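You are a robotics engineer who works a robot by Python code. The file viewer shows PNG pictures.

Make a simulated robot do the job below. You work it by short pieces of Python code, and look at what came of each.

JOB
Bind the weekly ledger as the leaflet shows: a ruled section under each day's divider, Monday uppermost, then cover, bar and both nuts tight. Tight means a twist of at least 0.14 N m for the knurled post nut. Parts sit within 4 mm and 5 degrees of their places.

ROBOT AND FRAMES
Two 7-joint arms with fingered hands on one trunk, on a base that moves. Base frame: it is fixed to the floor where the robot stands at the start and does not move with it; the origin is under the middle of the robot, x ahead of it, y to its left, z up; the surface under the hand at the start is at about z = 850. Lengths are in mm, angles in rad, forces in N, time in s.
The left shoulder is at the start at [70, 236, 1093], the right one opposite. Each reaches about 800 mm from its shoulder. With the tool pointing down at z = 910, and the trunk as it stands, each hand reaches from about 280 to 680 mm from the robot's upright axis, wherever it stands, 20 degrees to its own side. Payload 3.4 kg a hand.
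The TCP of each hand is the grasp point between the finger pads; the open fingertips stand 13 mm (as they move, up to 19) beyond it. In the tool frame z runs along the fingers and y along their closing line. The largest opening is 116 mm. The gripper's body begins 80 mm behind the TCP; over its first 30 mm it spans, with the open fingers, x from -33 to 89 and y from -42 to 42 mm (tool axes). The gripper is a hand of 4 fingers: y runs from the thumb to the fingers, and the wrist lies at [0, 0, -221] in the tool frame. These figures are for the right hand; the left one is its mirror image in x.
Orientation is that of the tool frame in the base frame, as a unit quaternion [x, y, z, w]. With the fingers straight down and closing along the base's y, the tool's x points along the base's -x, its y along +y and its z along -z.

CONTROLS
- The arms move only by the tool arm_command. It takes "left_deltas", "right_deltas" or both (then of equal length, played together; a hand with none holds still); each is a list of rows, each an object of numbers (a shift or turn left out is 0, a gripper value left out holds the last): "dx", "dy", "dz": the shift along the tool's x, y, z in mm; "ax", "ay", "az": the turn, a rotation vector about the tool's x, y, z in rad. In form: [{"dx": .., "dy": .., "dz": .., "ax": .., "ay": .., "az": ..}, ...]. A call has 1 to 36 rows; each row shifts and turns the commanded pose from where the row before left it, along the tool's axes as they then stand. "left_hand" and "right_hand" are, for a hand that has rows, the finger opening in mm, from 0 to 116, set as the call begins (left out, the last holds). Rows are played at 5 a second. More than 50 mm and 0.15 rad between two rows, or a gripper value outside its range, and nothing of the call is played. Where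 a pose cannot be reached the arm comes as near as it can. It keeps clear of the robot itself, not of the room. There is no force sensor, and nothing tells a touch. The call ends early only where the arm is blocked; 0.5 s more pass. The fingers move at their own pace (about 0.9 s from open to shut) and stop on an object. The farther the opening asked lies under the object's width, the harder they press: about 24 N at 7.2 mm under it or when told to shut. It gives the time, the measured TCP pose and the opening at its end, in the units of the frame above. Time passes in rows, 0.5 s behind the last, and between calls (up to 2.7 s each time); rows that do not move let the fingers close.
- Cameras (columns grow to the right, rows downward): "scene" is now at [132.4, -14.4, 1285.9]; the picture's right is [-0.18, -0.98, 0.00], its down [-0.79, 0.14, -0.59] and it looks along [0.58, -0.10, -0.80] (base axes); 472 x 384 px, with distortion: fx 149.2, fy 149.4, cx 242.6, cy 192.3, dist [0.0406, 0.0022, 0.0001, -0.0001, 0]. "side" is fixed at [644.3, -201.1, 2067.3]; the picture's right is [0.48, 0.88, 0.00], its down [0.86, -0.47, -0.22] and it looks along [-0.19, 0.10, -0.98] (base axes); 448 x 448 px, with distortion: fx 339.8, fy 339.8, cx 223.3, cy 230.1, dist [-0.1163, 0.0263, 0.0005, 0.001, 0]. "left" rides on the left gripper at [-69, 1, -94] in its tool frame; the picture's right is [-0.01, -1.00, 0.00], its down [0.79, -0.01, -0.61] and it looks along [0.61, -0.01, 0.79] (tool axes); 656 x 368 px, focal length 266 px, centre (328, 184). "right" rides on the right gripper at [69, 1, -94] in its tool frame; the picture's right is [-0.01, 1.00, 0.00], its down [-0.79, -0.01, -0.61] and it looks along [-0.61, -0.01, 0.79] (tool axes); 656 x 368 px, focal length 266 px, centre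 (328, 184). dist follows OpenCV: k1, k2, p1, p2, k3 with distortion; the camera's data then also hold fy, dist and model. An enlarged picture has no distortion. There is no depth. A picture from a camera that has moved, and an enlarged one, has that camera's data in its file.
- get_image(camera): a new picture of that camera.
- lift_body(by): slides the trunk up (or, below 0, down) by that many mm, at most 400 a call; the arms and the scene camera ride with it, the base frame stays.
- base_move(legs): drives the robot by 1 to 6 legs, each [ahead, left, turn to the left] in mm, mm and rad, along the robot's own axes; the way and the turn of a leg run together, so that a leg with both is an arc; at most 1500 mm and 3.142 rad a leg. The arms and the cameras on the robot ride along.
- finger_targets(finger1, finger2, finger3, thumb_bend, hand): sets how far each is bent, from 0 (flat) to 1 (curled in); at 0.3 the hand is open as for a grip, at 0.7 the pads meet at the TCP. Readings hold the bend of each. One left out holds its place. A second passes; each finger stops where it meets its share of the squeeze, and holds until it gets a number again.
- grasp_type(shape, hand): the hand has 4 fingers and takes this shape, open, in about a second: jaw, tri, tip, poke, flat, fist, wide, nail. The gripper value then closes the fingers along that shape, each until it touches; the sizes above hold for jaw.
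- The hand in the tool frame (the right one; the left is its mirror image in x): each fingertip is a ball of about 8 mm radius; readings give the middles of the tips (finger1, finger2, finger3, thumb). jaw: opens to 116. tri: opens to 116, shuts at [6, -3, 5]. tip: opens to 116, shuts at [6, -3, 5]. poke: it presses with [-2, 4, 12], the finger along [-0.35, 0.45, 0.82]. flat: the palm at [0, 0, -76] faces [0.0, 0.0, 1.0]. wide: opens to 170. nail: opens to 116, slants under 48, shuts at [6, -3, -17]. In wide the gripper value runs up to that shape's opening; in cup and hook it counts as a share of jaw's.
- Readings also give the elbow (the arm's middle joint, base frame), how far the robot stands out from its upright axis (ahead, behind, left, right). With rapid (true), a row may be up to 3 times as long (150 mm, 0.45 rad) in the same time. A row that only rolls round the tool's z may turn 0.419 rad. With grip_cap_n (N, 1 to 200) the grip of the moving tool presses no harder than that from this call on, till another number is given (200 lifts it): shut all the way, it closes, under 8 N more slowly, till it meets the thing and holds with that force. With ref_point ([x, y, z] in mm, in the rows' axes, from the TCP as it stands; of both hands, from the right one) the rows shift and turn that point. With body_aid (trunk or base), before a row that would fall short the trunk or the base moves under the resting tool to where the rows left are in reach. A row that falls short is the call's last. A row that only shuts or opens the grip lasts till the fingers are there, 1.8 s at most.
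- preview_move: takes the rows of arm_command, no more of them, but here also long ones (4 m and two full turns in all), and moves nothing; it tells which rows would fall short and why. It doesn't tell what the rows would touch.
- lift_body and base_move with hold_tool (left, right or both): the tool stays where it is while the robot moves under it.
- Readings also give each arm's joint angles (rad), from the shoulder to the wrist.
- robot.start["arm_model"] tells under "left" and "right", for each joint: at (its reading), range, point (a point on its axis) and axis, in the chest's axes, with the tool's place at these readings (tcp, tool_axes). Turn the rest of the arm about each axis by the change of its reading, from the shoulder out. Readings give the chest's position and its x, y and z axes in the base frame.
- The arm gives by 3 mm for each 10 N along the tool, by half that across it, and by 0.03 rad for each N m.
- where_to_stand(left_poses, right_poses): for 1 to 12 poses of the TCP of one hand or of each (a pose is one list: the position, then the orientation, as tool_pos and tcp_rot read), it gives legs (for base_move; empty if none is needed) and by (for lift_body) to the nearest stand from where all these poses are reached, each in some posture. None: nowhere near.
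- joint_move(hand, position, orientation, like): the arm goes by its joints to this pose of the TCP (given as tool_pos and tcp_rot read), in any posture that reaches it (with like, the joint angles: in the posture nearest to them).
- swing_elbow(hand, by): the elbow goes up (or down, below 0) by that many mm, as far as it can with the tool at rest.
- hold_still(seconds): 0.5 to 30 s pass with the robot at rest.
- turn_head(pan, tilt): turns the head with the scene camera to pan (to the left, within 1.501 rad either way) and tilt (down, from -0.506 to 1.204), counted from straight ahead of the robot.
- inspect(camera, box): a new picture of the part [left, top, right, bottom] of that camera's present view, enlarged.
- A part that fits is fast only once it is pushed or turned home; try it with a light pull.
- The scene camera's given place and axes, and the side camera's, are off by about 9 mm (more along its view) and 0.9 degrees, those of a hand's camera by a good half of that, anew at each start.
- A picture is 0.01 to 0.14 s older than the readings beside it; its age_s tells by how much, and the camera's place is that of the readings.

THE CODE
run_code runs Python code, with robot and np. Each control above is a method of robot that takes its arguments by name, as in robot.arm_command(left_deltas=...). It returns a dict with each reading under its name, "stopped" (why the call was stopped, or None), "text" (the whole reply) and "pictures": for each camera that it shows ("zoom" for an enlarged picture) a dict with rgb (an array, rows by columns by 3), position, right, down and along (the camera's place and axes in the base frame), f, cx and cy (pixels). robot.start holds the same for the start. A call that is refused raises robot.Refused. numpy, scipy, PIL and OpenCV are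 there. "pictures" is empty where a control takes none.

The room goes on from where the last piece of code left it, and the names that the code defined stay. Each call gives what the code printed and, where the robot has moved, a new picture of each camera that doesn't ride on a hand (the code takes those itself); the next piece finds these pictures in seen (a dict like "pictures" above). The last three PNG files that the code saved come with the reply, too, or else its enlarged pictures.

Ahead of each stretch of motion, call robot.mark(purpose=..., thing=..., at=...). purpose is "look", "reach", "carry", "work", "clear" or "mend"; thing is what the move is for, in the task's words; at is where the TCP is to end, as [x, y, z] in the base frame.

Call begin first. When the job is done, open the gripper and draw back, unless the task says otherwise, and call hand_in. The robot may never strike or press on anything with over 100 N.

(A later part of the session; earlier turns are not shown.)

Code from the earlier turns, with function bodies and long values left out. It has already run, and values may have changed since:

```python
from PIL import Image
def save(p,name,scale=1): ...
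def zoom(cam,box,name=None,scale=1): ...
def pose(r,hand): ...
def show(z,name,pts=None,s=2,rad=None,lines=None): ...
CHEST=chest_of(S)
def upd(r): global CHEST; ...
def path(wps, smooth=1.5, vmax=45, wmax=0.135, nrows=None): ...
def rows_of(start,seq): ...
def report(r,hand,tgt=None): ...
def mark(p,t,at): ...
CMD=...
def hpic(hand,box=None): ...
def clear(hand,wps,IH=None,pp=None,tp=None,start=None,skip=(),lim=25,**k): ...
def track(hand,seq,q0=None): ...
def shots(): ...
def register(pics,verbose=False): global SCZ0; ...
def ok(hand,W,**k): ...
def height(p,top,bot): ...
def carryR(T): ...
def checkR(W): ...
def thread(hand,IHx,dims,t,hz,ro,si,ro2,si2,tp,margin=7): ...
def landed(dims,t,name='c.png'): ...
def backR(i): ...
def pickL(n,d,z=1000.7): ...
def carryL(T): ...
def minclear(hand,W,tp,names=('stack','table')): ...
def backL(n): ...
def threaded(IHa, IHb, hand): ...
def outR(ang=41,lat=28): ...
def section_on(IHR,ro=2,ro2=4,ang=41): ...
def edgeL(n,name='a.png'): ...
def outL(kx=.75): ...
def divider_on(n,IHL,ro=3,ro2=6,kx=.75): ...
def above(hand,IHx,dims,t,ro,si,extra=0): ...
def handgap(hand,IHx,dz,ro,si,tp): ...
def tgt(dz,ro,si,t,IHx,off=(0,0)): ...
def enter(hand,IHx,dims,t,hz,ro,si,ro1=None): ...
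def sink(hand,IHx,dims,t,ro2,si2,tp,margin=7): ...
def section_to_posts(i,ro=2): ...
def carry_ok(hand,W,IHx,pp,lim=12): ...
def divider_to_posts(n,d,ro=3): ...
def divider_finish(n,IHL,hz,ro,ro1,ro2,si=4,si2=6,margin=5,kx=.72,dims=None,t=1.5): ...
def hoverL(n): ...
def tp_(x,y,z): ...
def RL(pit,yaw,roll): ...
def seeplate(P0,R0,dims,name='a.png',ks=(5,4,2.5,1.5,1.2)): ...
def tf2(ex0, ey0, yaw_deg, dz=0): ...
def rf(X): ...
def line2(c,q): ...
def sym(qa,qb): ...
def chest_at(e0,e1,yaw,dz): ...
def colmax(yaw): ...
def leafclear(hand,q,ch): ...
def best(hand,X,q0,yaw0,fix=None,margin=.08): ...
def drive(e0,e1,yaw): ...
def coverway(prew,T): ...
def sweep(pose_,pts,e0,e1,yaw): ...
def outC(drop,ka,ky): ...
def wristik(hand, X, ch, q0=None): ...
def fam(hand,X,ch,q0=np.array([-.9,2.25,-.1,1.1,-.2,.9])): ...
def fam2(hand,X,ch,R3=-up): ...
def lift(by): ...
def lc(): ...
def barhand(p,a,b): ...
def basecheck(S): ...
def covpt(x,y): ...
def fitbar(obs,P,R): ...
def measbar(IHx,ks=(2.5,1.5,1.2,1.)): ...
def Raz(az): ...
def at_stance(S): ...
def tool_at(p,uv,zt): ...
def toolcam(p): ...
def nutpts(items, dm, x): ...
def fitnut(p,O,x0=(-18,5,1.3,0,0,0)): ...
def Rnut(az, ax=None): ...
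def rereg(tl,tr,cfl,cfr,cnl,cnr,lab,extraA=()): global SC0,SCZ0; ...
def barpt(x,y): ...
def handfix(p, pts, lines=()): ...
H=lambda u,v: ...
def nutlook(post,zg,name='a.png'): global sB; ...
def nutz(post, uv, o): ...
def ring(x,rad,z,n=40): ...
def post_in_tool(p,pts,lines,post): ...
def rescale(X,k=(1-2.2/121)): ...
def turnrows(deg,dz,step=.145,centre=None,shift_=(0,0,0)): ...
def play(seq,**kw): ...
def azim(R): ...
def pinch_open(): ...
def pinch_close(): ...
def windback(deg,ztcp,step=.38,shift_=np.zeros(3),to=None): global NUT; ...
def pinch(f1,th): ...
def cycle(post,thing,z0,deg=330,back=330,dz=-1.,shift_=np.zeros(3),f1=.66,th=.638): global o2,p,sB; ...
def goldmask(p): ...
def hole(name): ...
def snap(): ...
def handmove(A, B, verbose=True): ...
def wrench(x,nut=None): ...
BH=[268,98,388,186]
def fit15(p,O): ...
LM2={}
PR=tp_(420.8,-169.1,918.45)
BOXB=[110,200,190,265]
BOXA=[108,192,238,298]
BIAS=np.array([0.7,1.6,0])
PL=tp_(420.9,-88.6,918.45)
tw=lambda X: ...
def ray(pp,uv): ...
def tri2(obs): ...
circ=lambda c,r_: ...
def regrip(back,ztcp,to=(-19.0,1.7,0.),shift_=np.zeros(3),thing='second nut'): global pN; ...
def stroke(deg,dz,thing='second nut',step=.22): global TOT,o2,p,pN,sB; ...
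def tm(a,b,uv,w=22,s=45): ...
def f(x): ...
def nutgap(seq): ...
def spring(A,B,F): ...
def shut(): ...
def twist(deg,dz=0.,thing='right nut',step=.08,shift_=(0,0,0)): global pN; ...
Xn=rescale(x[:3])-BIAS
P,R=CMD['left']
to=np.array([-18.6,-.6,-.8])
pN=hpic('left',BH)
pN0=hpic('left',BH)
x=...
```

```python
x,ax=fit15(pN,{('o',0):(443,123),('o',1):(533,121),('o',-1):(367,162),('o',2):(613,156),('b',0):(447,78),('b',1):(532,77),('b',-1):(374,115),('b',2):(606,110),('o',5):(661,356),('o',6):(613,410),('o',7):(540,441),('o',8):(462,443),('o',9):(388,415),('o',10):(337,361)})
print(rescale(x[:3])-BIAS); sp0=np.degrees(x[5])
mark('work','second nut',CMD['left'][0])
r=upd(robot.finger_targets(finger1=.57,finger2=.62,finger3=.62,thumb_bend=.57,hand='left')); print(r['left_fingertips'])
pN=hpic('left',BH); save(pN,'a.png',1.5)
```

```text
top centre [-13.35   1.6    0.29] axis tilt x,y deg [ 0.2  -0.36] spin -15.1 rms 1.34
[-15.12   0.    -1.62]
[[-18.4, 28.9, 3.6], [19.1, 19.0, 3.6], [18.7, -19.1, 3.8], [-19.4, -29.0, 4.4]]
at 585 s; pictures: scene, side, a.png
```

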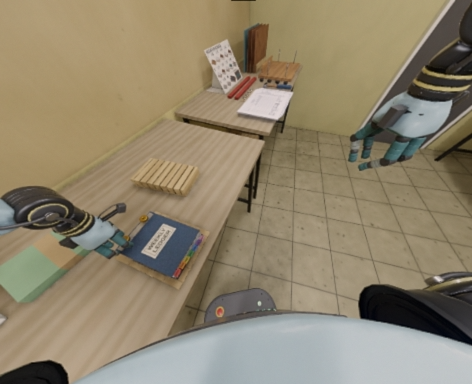

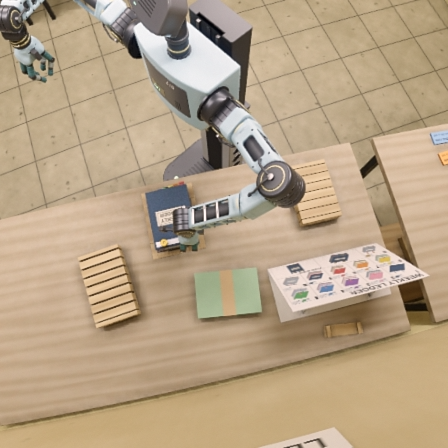

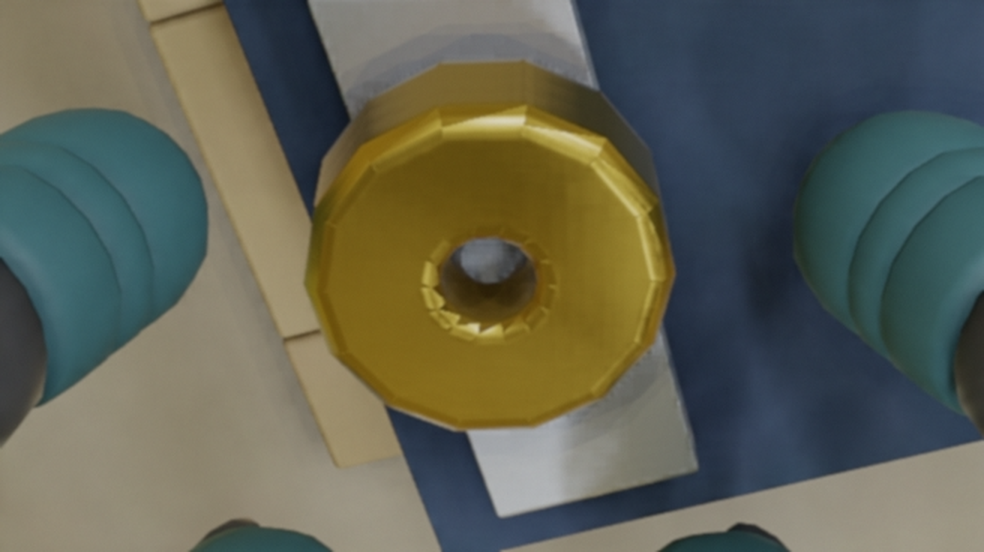

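```python
x,ax=fit15(pN,{('o',0):(437,107),('o',1):(526,105),('o',-1):(361,145),('o',2):(606,139),('b',0):(442,63),('b',1):(526,61),('b',-1):(368,100),('b',2):(600,94),('o',4):(675,273),('o',5):(655,343),('o',6):(607,397),('o',7):(535,428),('o',8):(456,430),('o',9):(383,402),('o',10):(329,349),('o',11):(304,279)})
Xn=rescale(x[:3])-BIAS; print(Xn); NUT=Xn.copy(); P,R=CMD['left']
seq=windback(25.7-np.degrees(x[5]),P[2]-(Xn[2]+.8),step=.14,to=np.array([-18.9,-.3,-.8]))
mark('work','second nut',seq[-1][0]); play(seq)
pN=hpic('left',BH); save(pN,'b.png',1.5)
```

```text
top centre [-14.42   2.07   0.55] axis tilt x,y deg [ 0.48 -0.6 ] spin -15.0 rms 1.07
[-16.18   0.46  -1.37]
left t=586.8 P=[ 379.4 -180.8  924.5] open=42.1 q=[-0.41  2.09 -0.03  2.24 -1.45  0.91 -0.95] elbow=[ 460.6   50.4 1328.7] chest=[ -32.    72.2 1218. ] err=[ 0.17 -0.04  5.82] [-0.41  5.64  3.57] mrad
[[-19.1, 28.2, 4.4], [19.1, 18.5, 4.6], [18.7, -19.1, 3.8], [-19.4, -29.5, 4.7]] [0.56, 0.62, 0.62, 0.56]
at 587 s; pictures: scene, side, b.png
```

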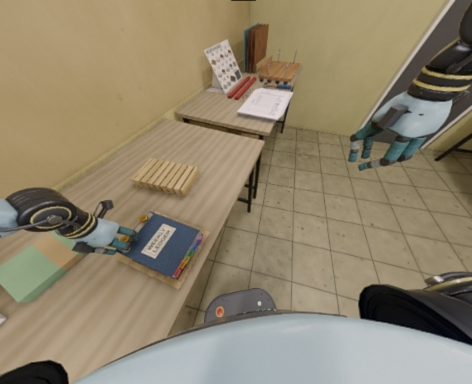

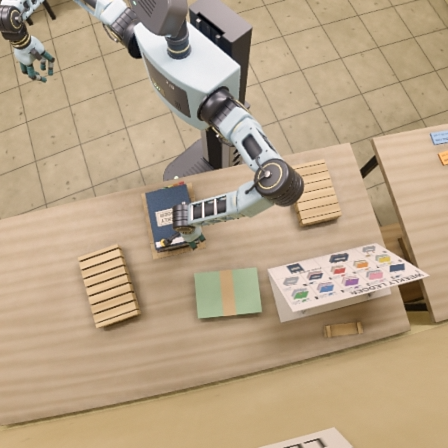

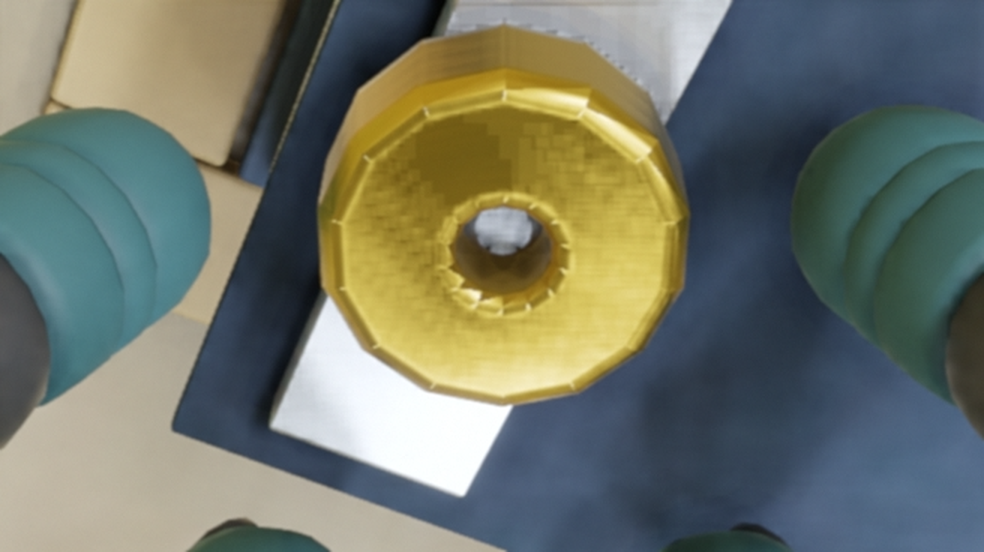

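```python
r=upd(robot.arm_command(left_deltas=[{'dx':0.}],left_hand=0.,grip_cap_n=200)); r=upd(robot.hold_still(seconds=2.2)); print(r['time_s'],r['left_fingertips'])
pN0=hpic('left',BH); save(pN0,'c.png',1.5)
NUT=np.array([-18.3,-.5,-.8]); P,R=CMD['left']
twist(16,-.2,thing='second nut',shift_=.4*R[:,0])
```

```text
589.8 [[-19.0, 18.4, 4.0], [19.0, 5.4, 3.0], [18.4, -4.4, 3.1], [-17.7, -16.8, 4.2]]
left t=591.4 P=[ 386.3 -177.6  923.4] open=15.0 q=[-0.4   2.08 -0.04  2.23 -1.45  0.92 -1.24] elbow=[ 468.2   51.9 1330. ] chest=[ -32.9   72.3 1216.6] err=[2.04 2.87 4.92] [ 5.64 -0.38 11.09] mrad
[[-19.4, 16.5, 4.3], [19.0, 5.4, 3.0], [18.4, -4.4, 3.1], [-19.8, -17.1, 3.5]] [0.64, 0.72, 0.72, 0.63]
az 98.13052708284957
at 591 s; pictures: scene, side, c.png, a.png
```

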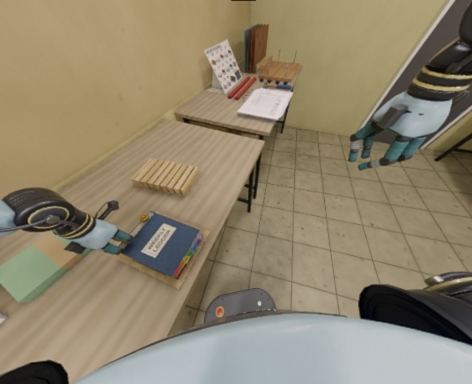

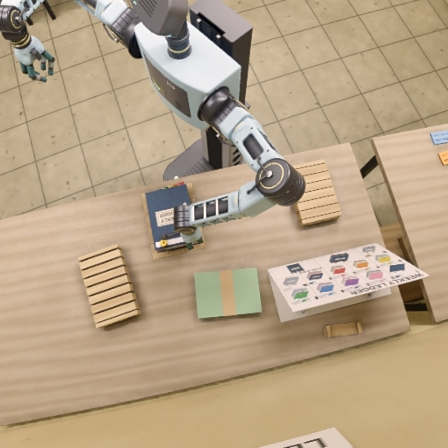

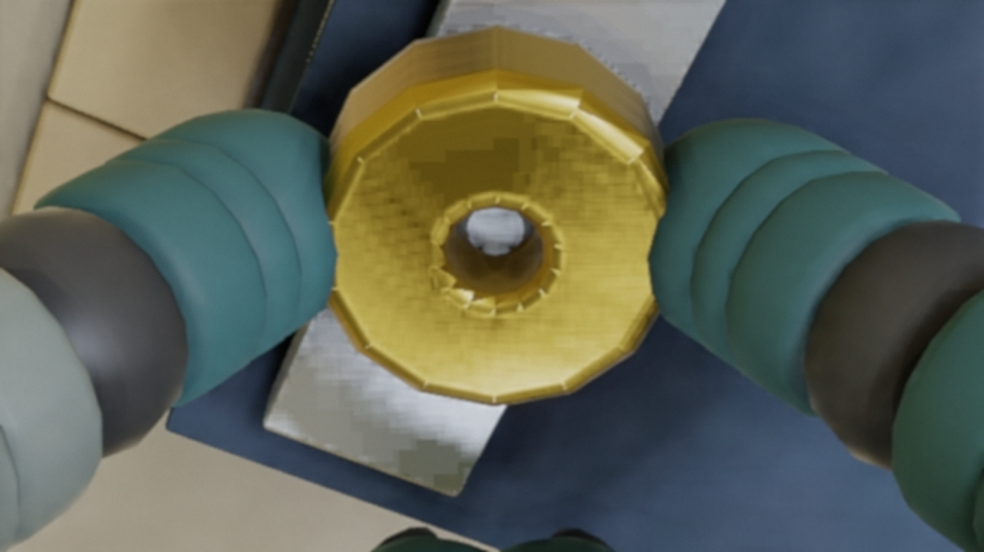

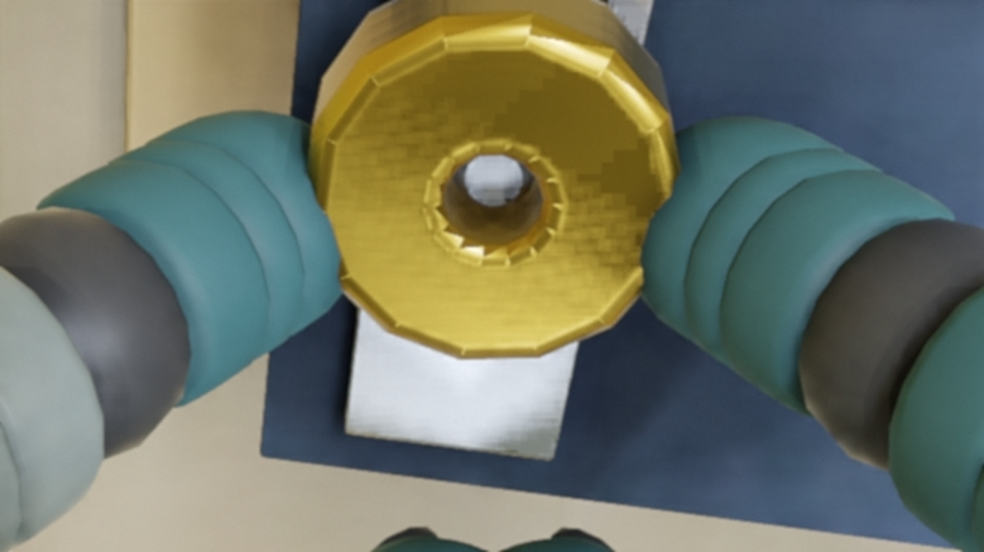

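```python
x,ax=fit15(pN,{('o',0):(441,16),('o',1):(532,14),('o',-1):(362,55),('o',2):(614,52),('b',-1):(370,12),('b',2):(609,8),('b',-2):(324,73),('o',6):(611,325),('o',7):(539,356),('o',8):(460,357),('o',9):(388,329)})
P,R=CMD['left']
Wend=(tp_(400,40,1080),Raz(100)); W=[(P+[0,0,40],R),Wend]
print(ok('left',W)); clear('left',W,lim=60)
mark('clear','second nut',Wend[0])
r=upd(robot.finger_targets(finger1=.54,finger2=.55,finger3=.55,thumb_bend=.54,hand='left')); print(r['left_fingertips'])
pN=hpic('left',BH); save(pN,'a.png',1.5)
```

```text
top centre [-20.69   1.77   0.54] axis tilt x,y deg [-0.66 -0.72] spin -14.9 rms 0.94
every row is in reach
{('hand', 'post1'): (5.2, 0), ('hand', 'stack'): (2.5, 0), ('hand', 'table'): (56.2, 0)}
[[-19.5, 30.4, 5.4], [19.0, 28.6, 5.1], [19.3, -27.9, 5.0], [-19.3, -31.9, 4.8]]
at 593 s; pictures: scene, side, a.png
```

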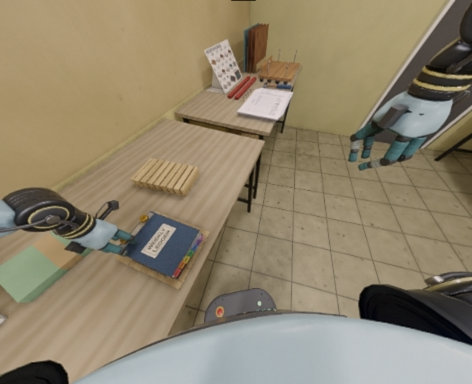

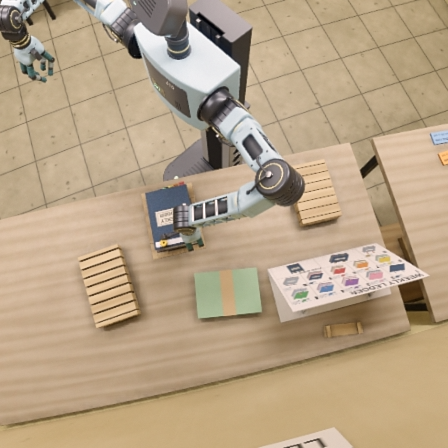

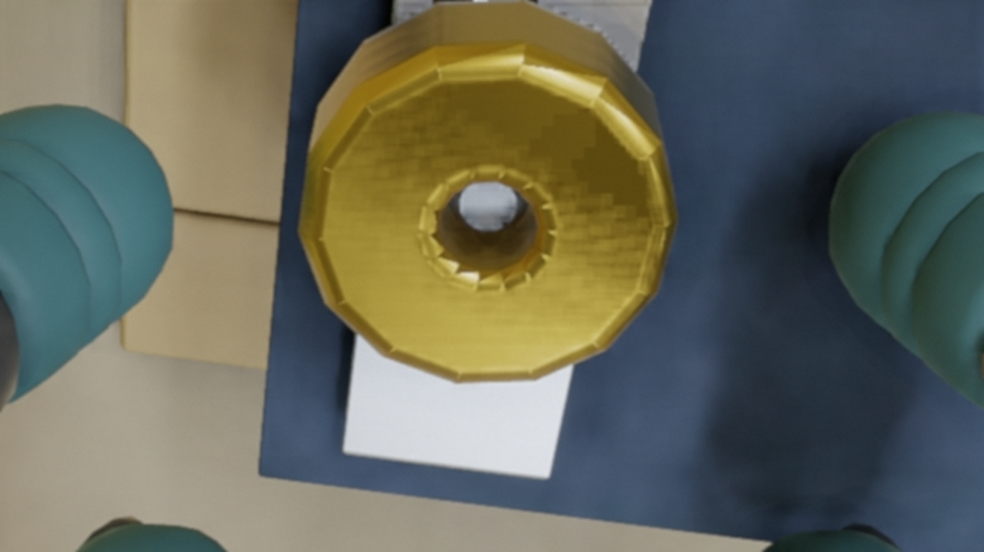

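```python
P,R=CMD['left']; Wend=(tp_(420,70,1085),Raz(100)); W=[(P+[0,0,45],R),Wend]
rows=rows_of(CMD['left'],path([CMD['left']]+W)); print(len(rows),robot.preview_move(left_deltas=rows)['text'].split('\n')[0]); clear('left',W,lim=90)
print([round(leafclear('left',q,CHEST)) for q in track('left',path([CMD['left']]+W))])
mark('clear','ledger',Wend[0])
r=upd(robot.arm_command(left_deltas=rows,right_deltas=[{'dx':0.}]*len(rows),left_hand=90.,right_hand=90.)); report(r,'left',Wend); report(r,'right'); CMD['left']=pose(r,'left')
sB,sA=register([zoom('scene',BOXB),zoom('scene',BOXA)]); show(sA,'a.png',pts=[PL+[0,0,5.4],PR+[0,0,5.4],LM2['cNL'],LM2['cNR'],LM2['cFL'],LM2['cFR']],s=3)
show(sB,'b.png',pts=[PL+[0,0,5.4],PR+[0,0,5.4]],s=3)
z=zoom('side',[130,170,215,270],'c.png',2)
```

```text
7 every row is in reach
{('hand', 'post-1'): (68.5, 0), ('hand', 'post1'): (19.0, 4), ('hand', 'stack'): (1.8, 0), ('hand', 'table'): (55.1, 0)}
[274, 279, 272, 265, 262, 262, 263]
left t=594.6 P=[ 423.   -45.2 1090.5] open=90.8 q=[ 0.95  2.41 -0.81  2.44 -1.05  1.41 -1.77] elbow=[ 367.9  254.6 1345.5] chest=[ -31.6   71.1 1217. ] err=[-0.24  1.33  5.5 ] [-4.17  1.62  2.54] mrad
right t=594.6 P=[-277.9 -361.8 1165.2] open=87.8 q=[-0.27  1.78  0.74  2.04 -1.16  1.87  0.47] elbow=[-486.8 -160.8 1287.3] chest=[ -31.6   71.1 1217. ]
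at 595 s; pictures: scene, side, a.png, b.png, c.png
```

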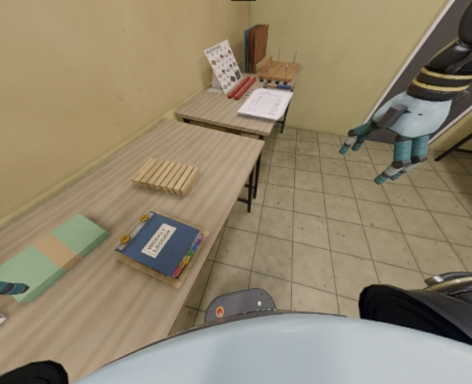

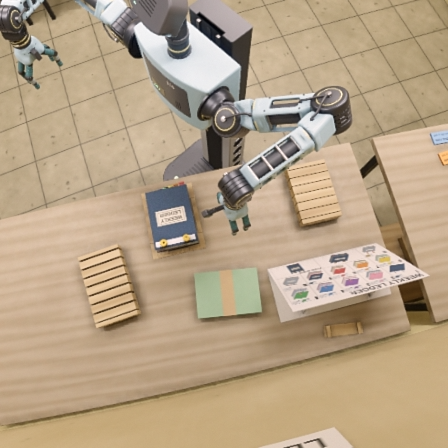

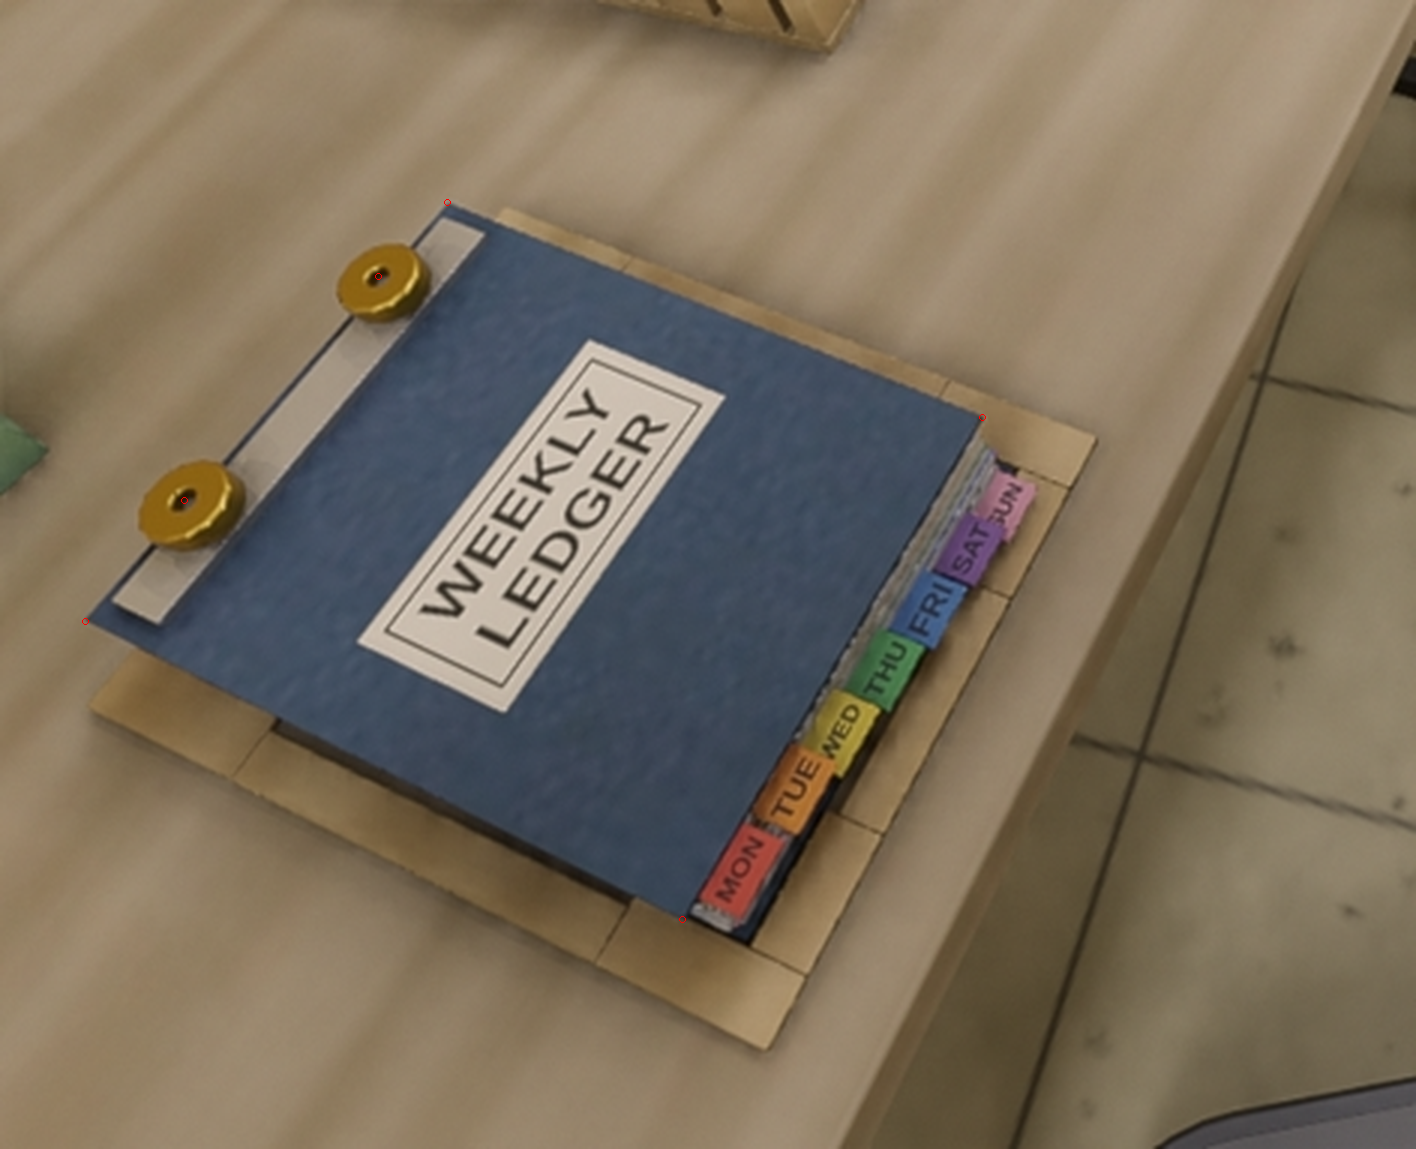

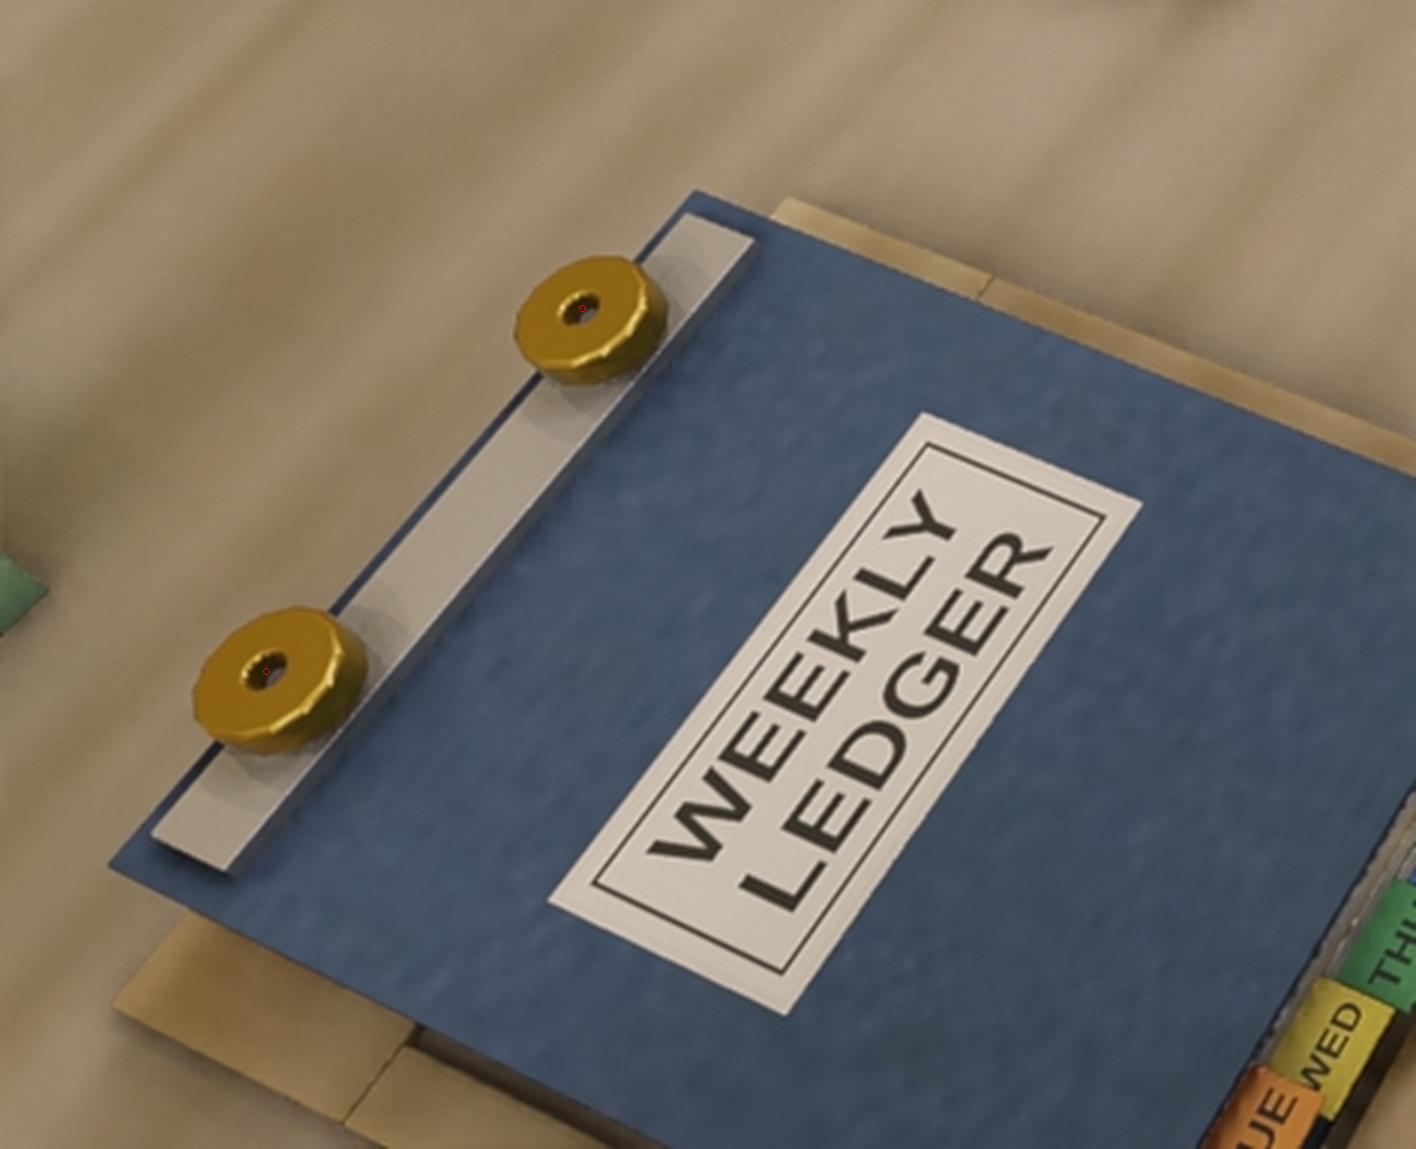

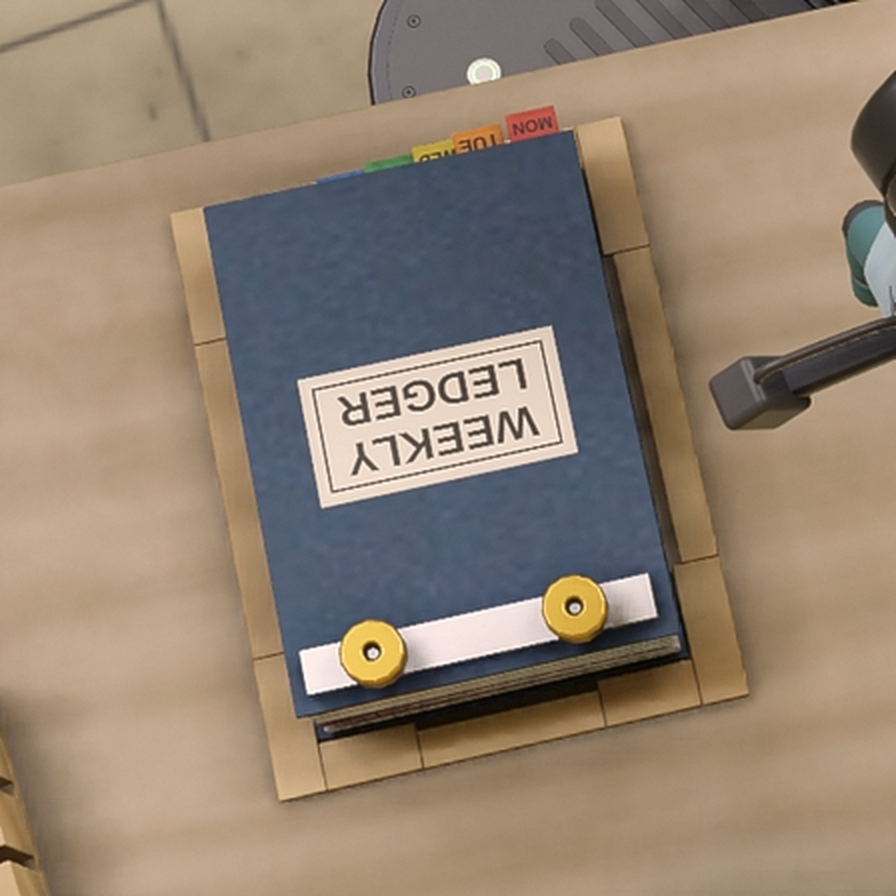

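```python
z=zoom('side',[262,200,436,374]); Image.fromarray(z['rgb'].astype(np.uint8)).rotate(180).resize((1120,1120),Image.LANCZOS).save('a.png')
z=zoom('side',[266,250,341,325]); Image.fromarray(z['rgb'].astype(np.uint8)).rotate(180).resize((896,896),Image.LANCZOS).save('b.png')
z=zoom('scene',[160,222,222,292],'c.png',2)
```

```text
at 595 s; pictures: a.png, b.png, c.png
```

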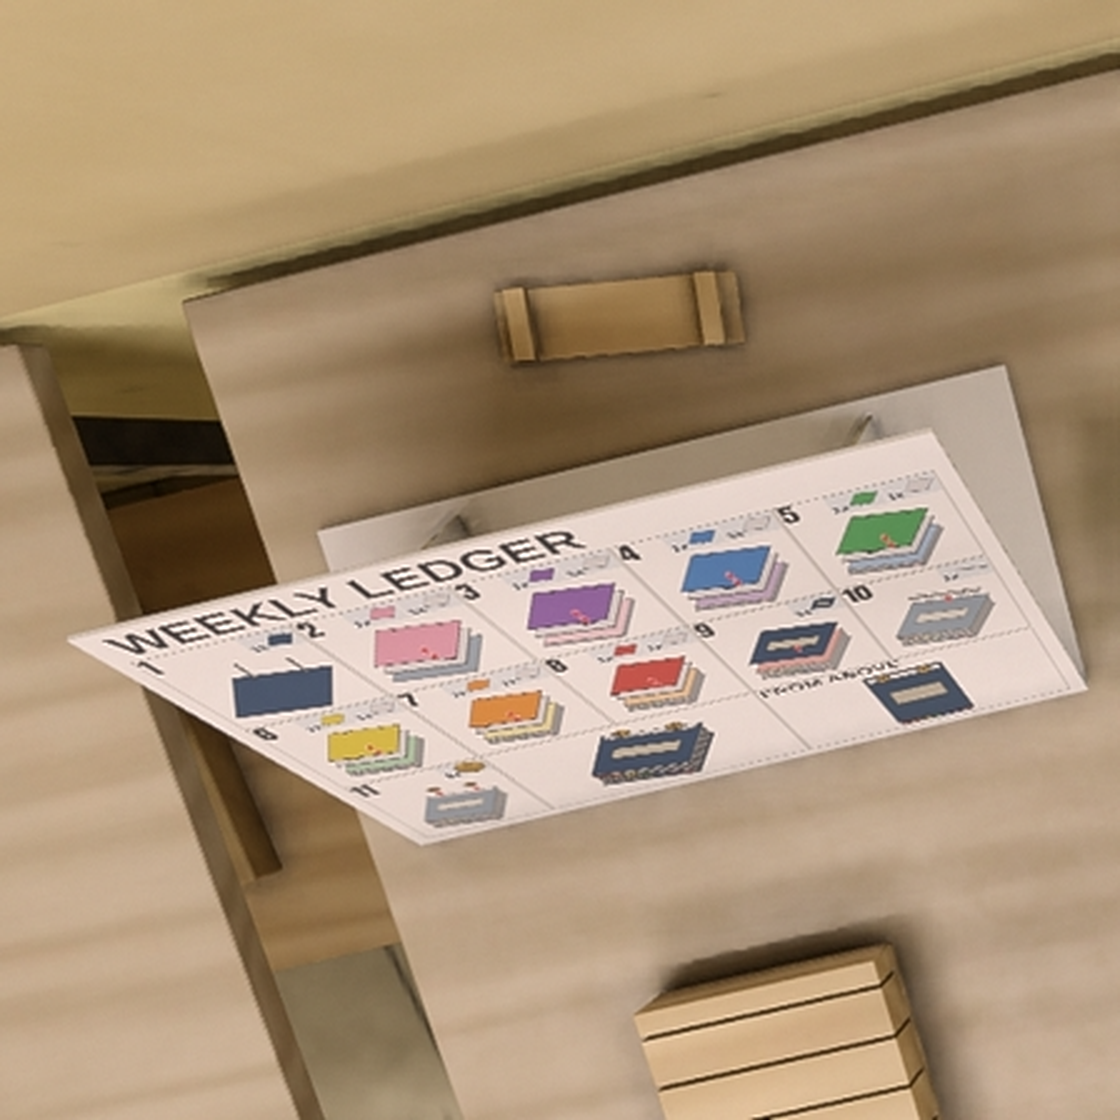

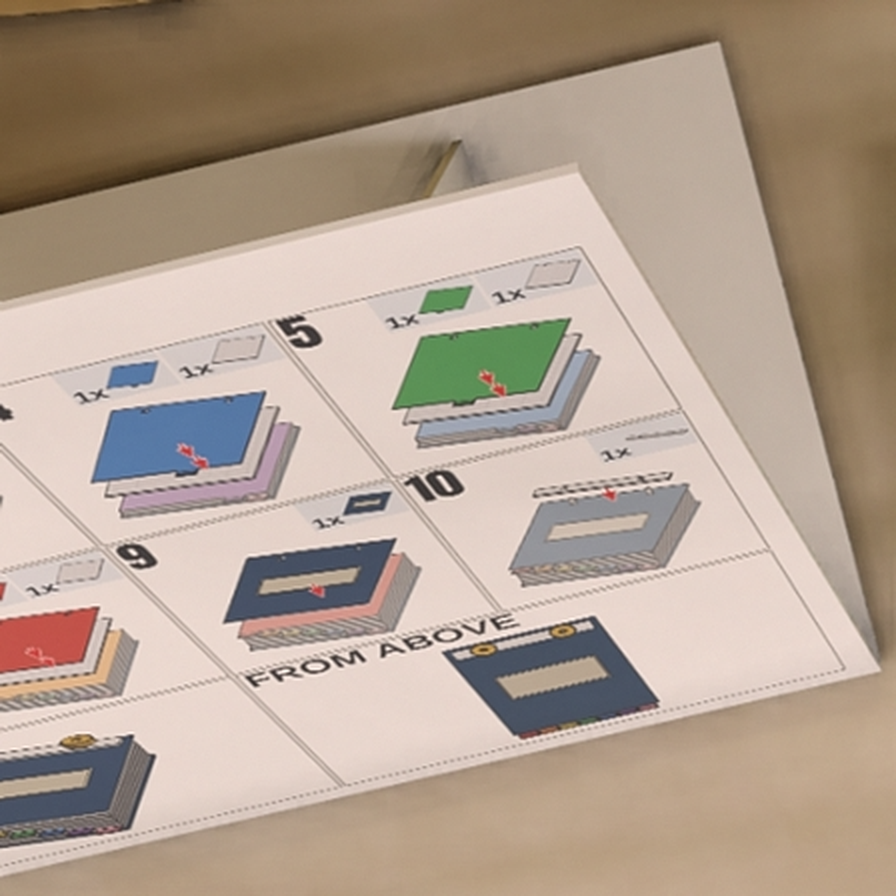

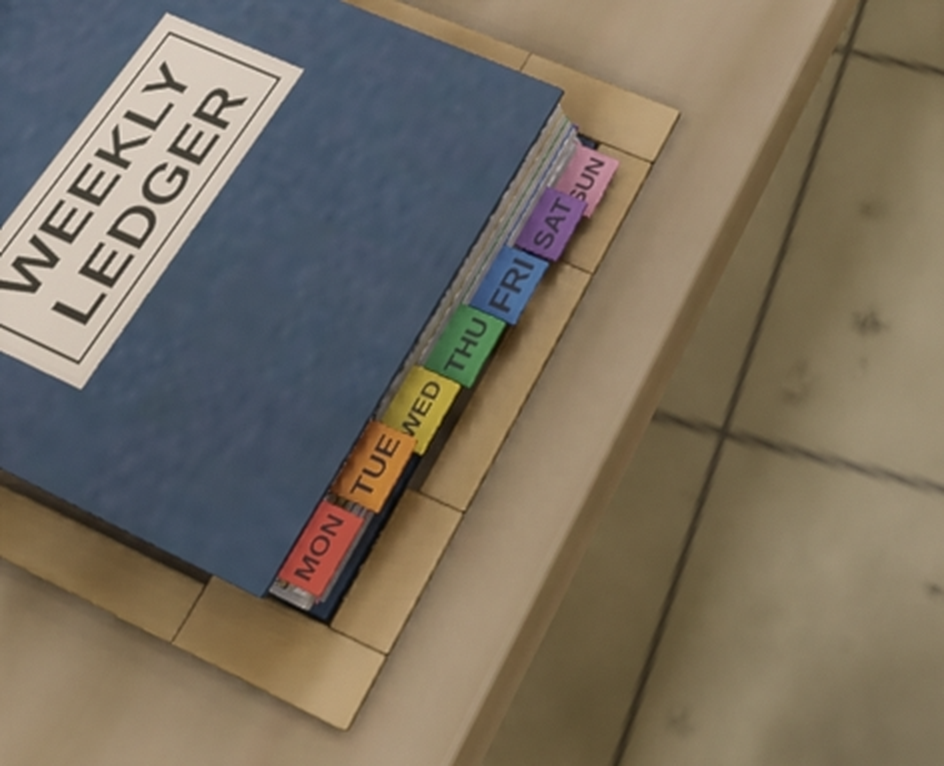

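Request:
hand_in()

```text
Handed in.
```

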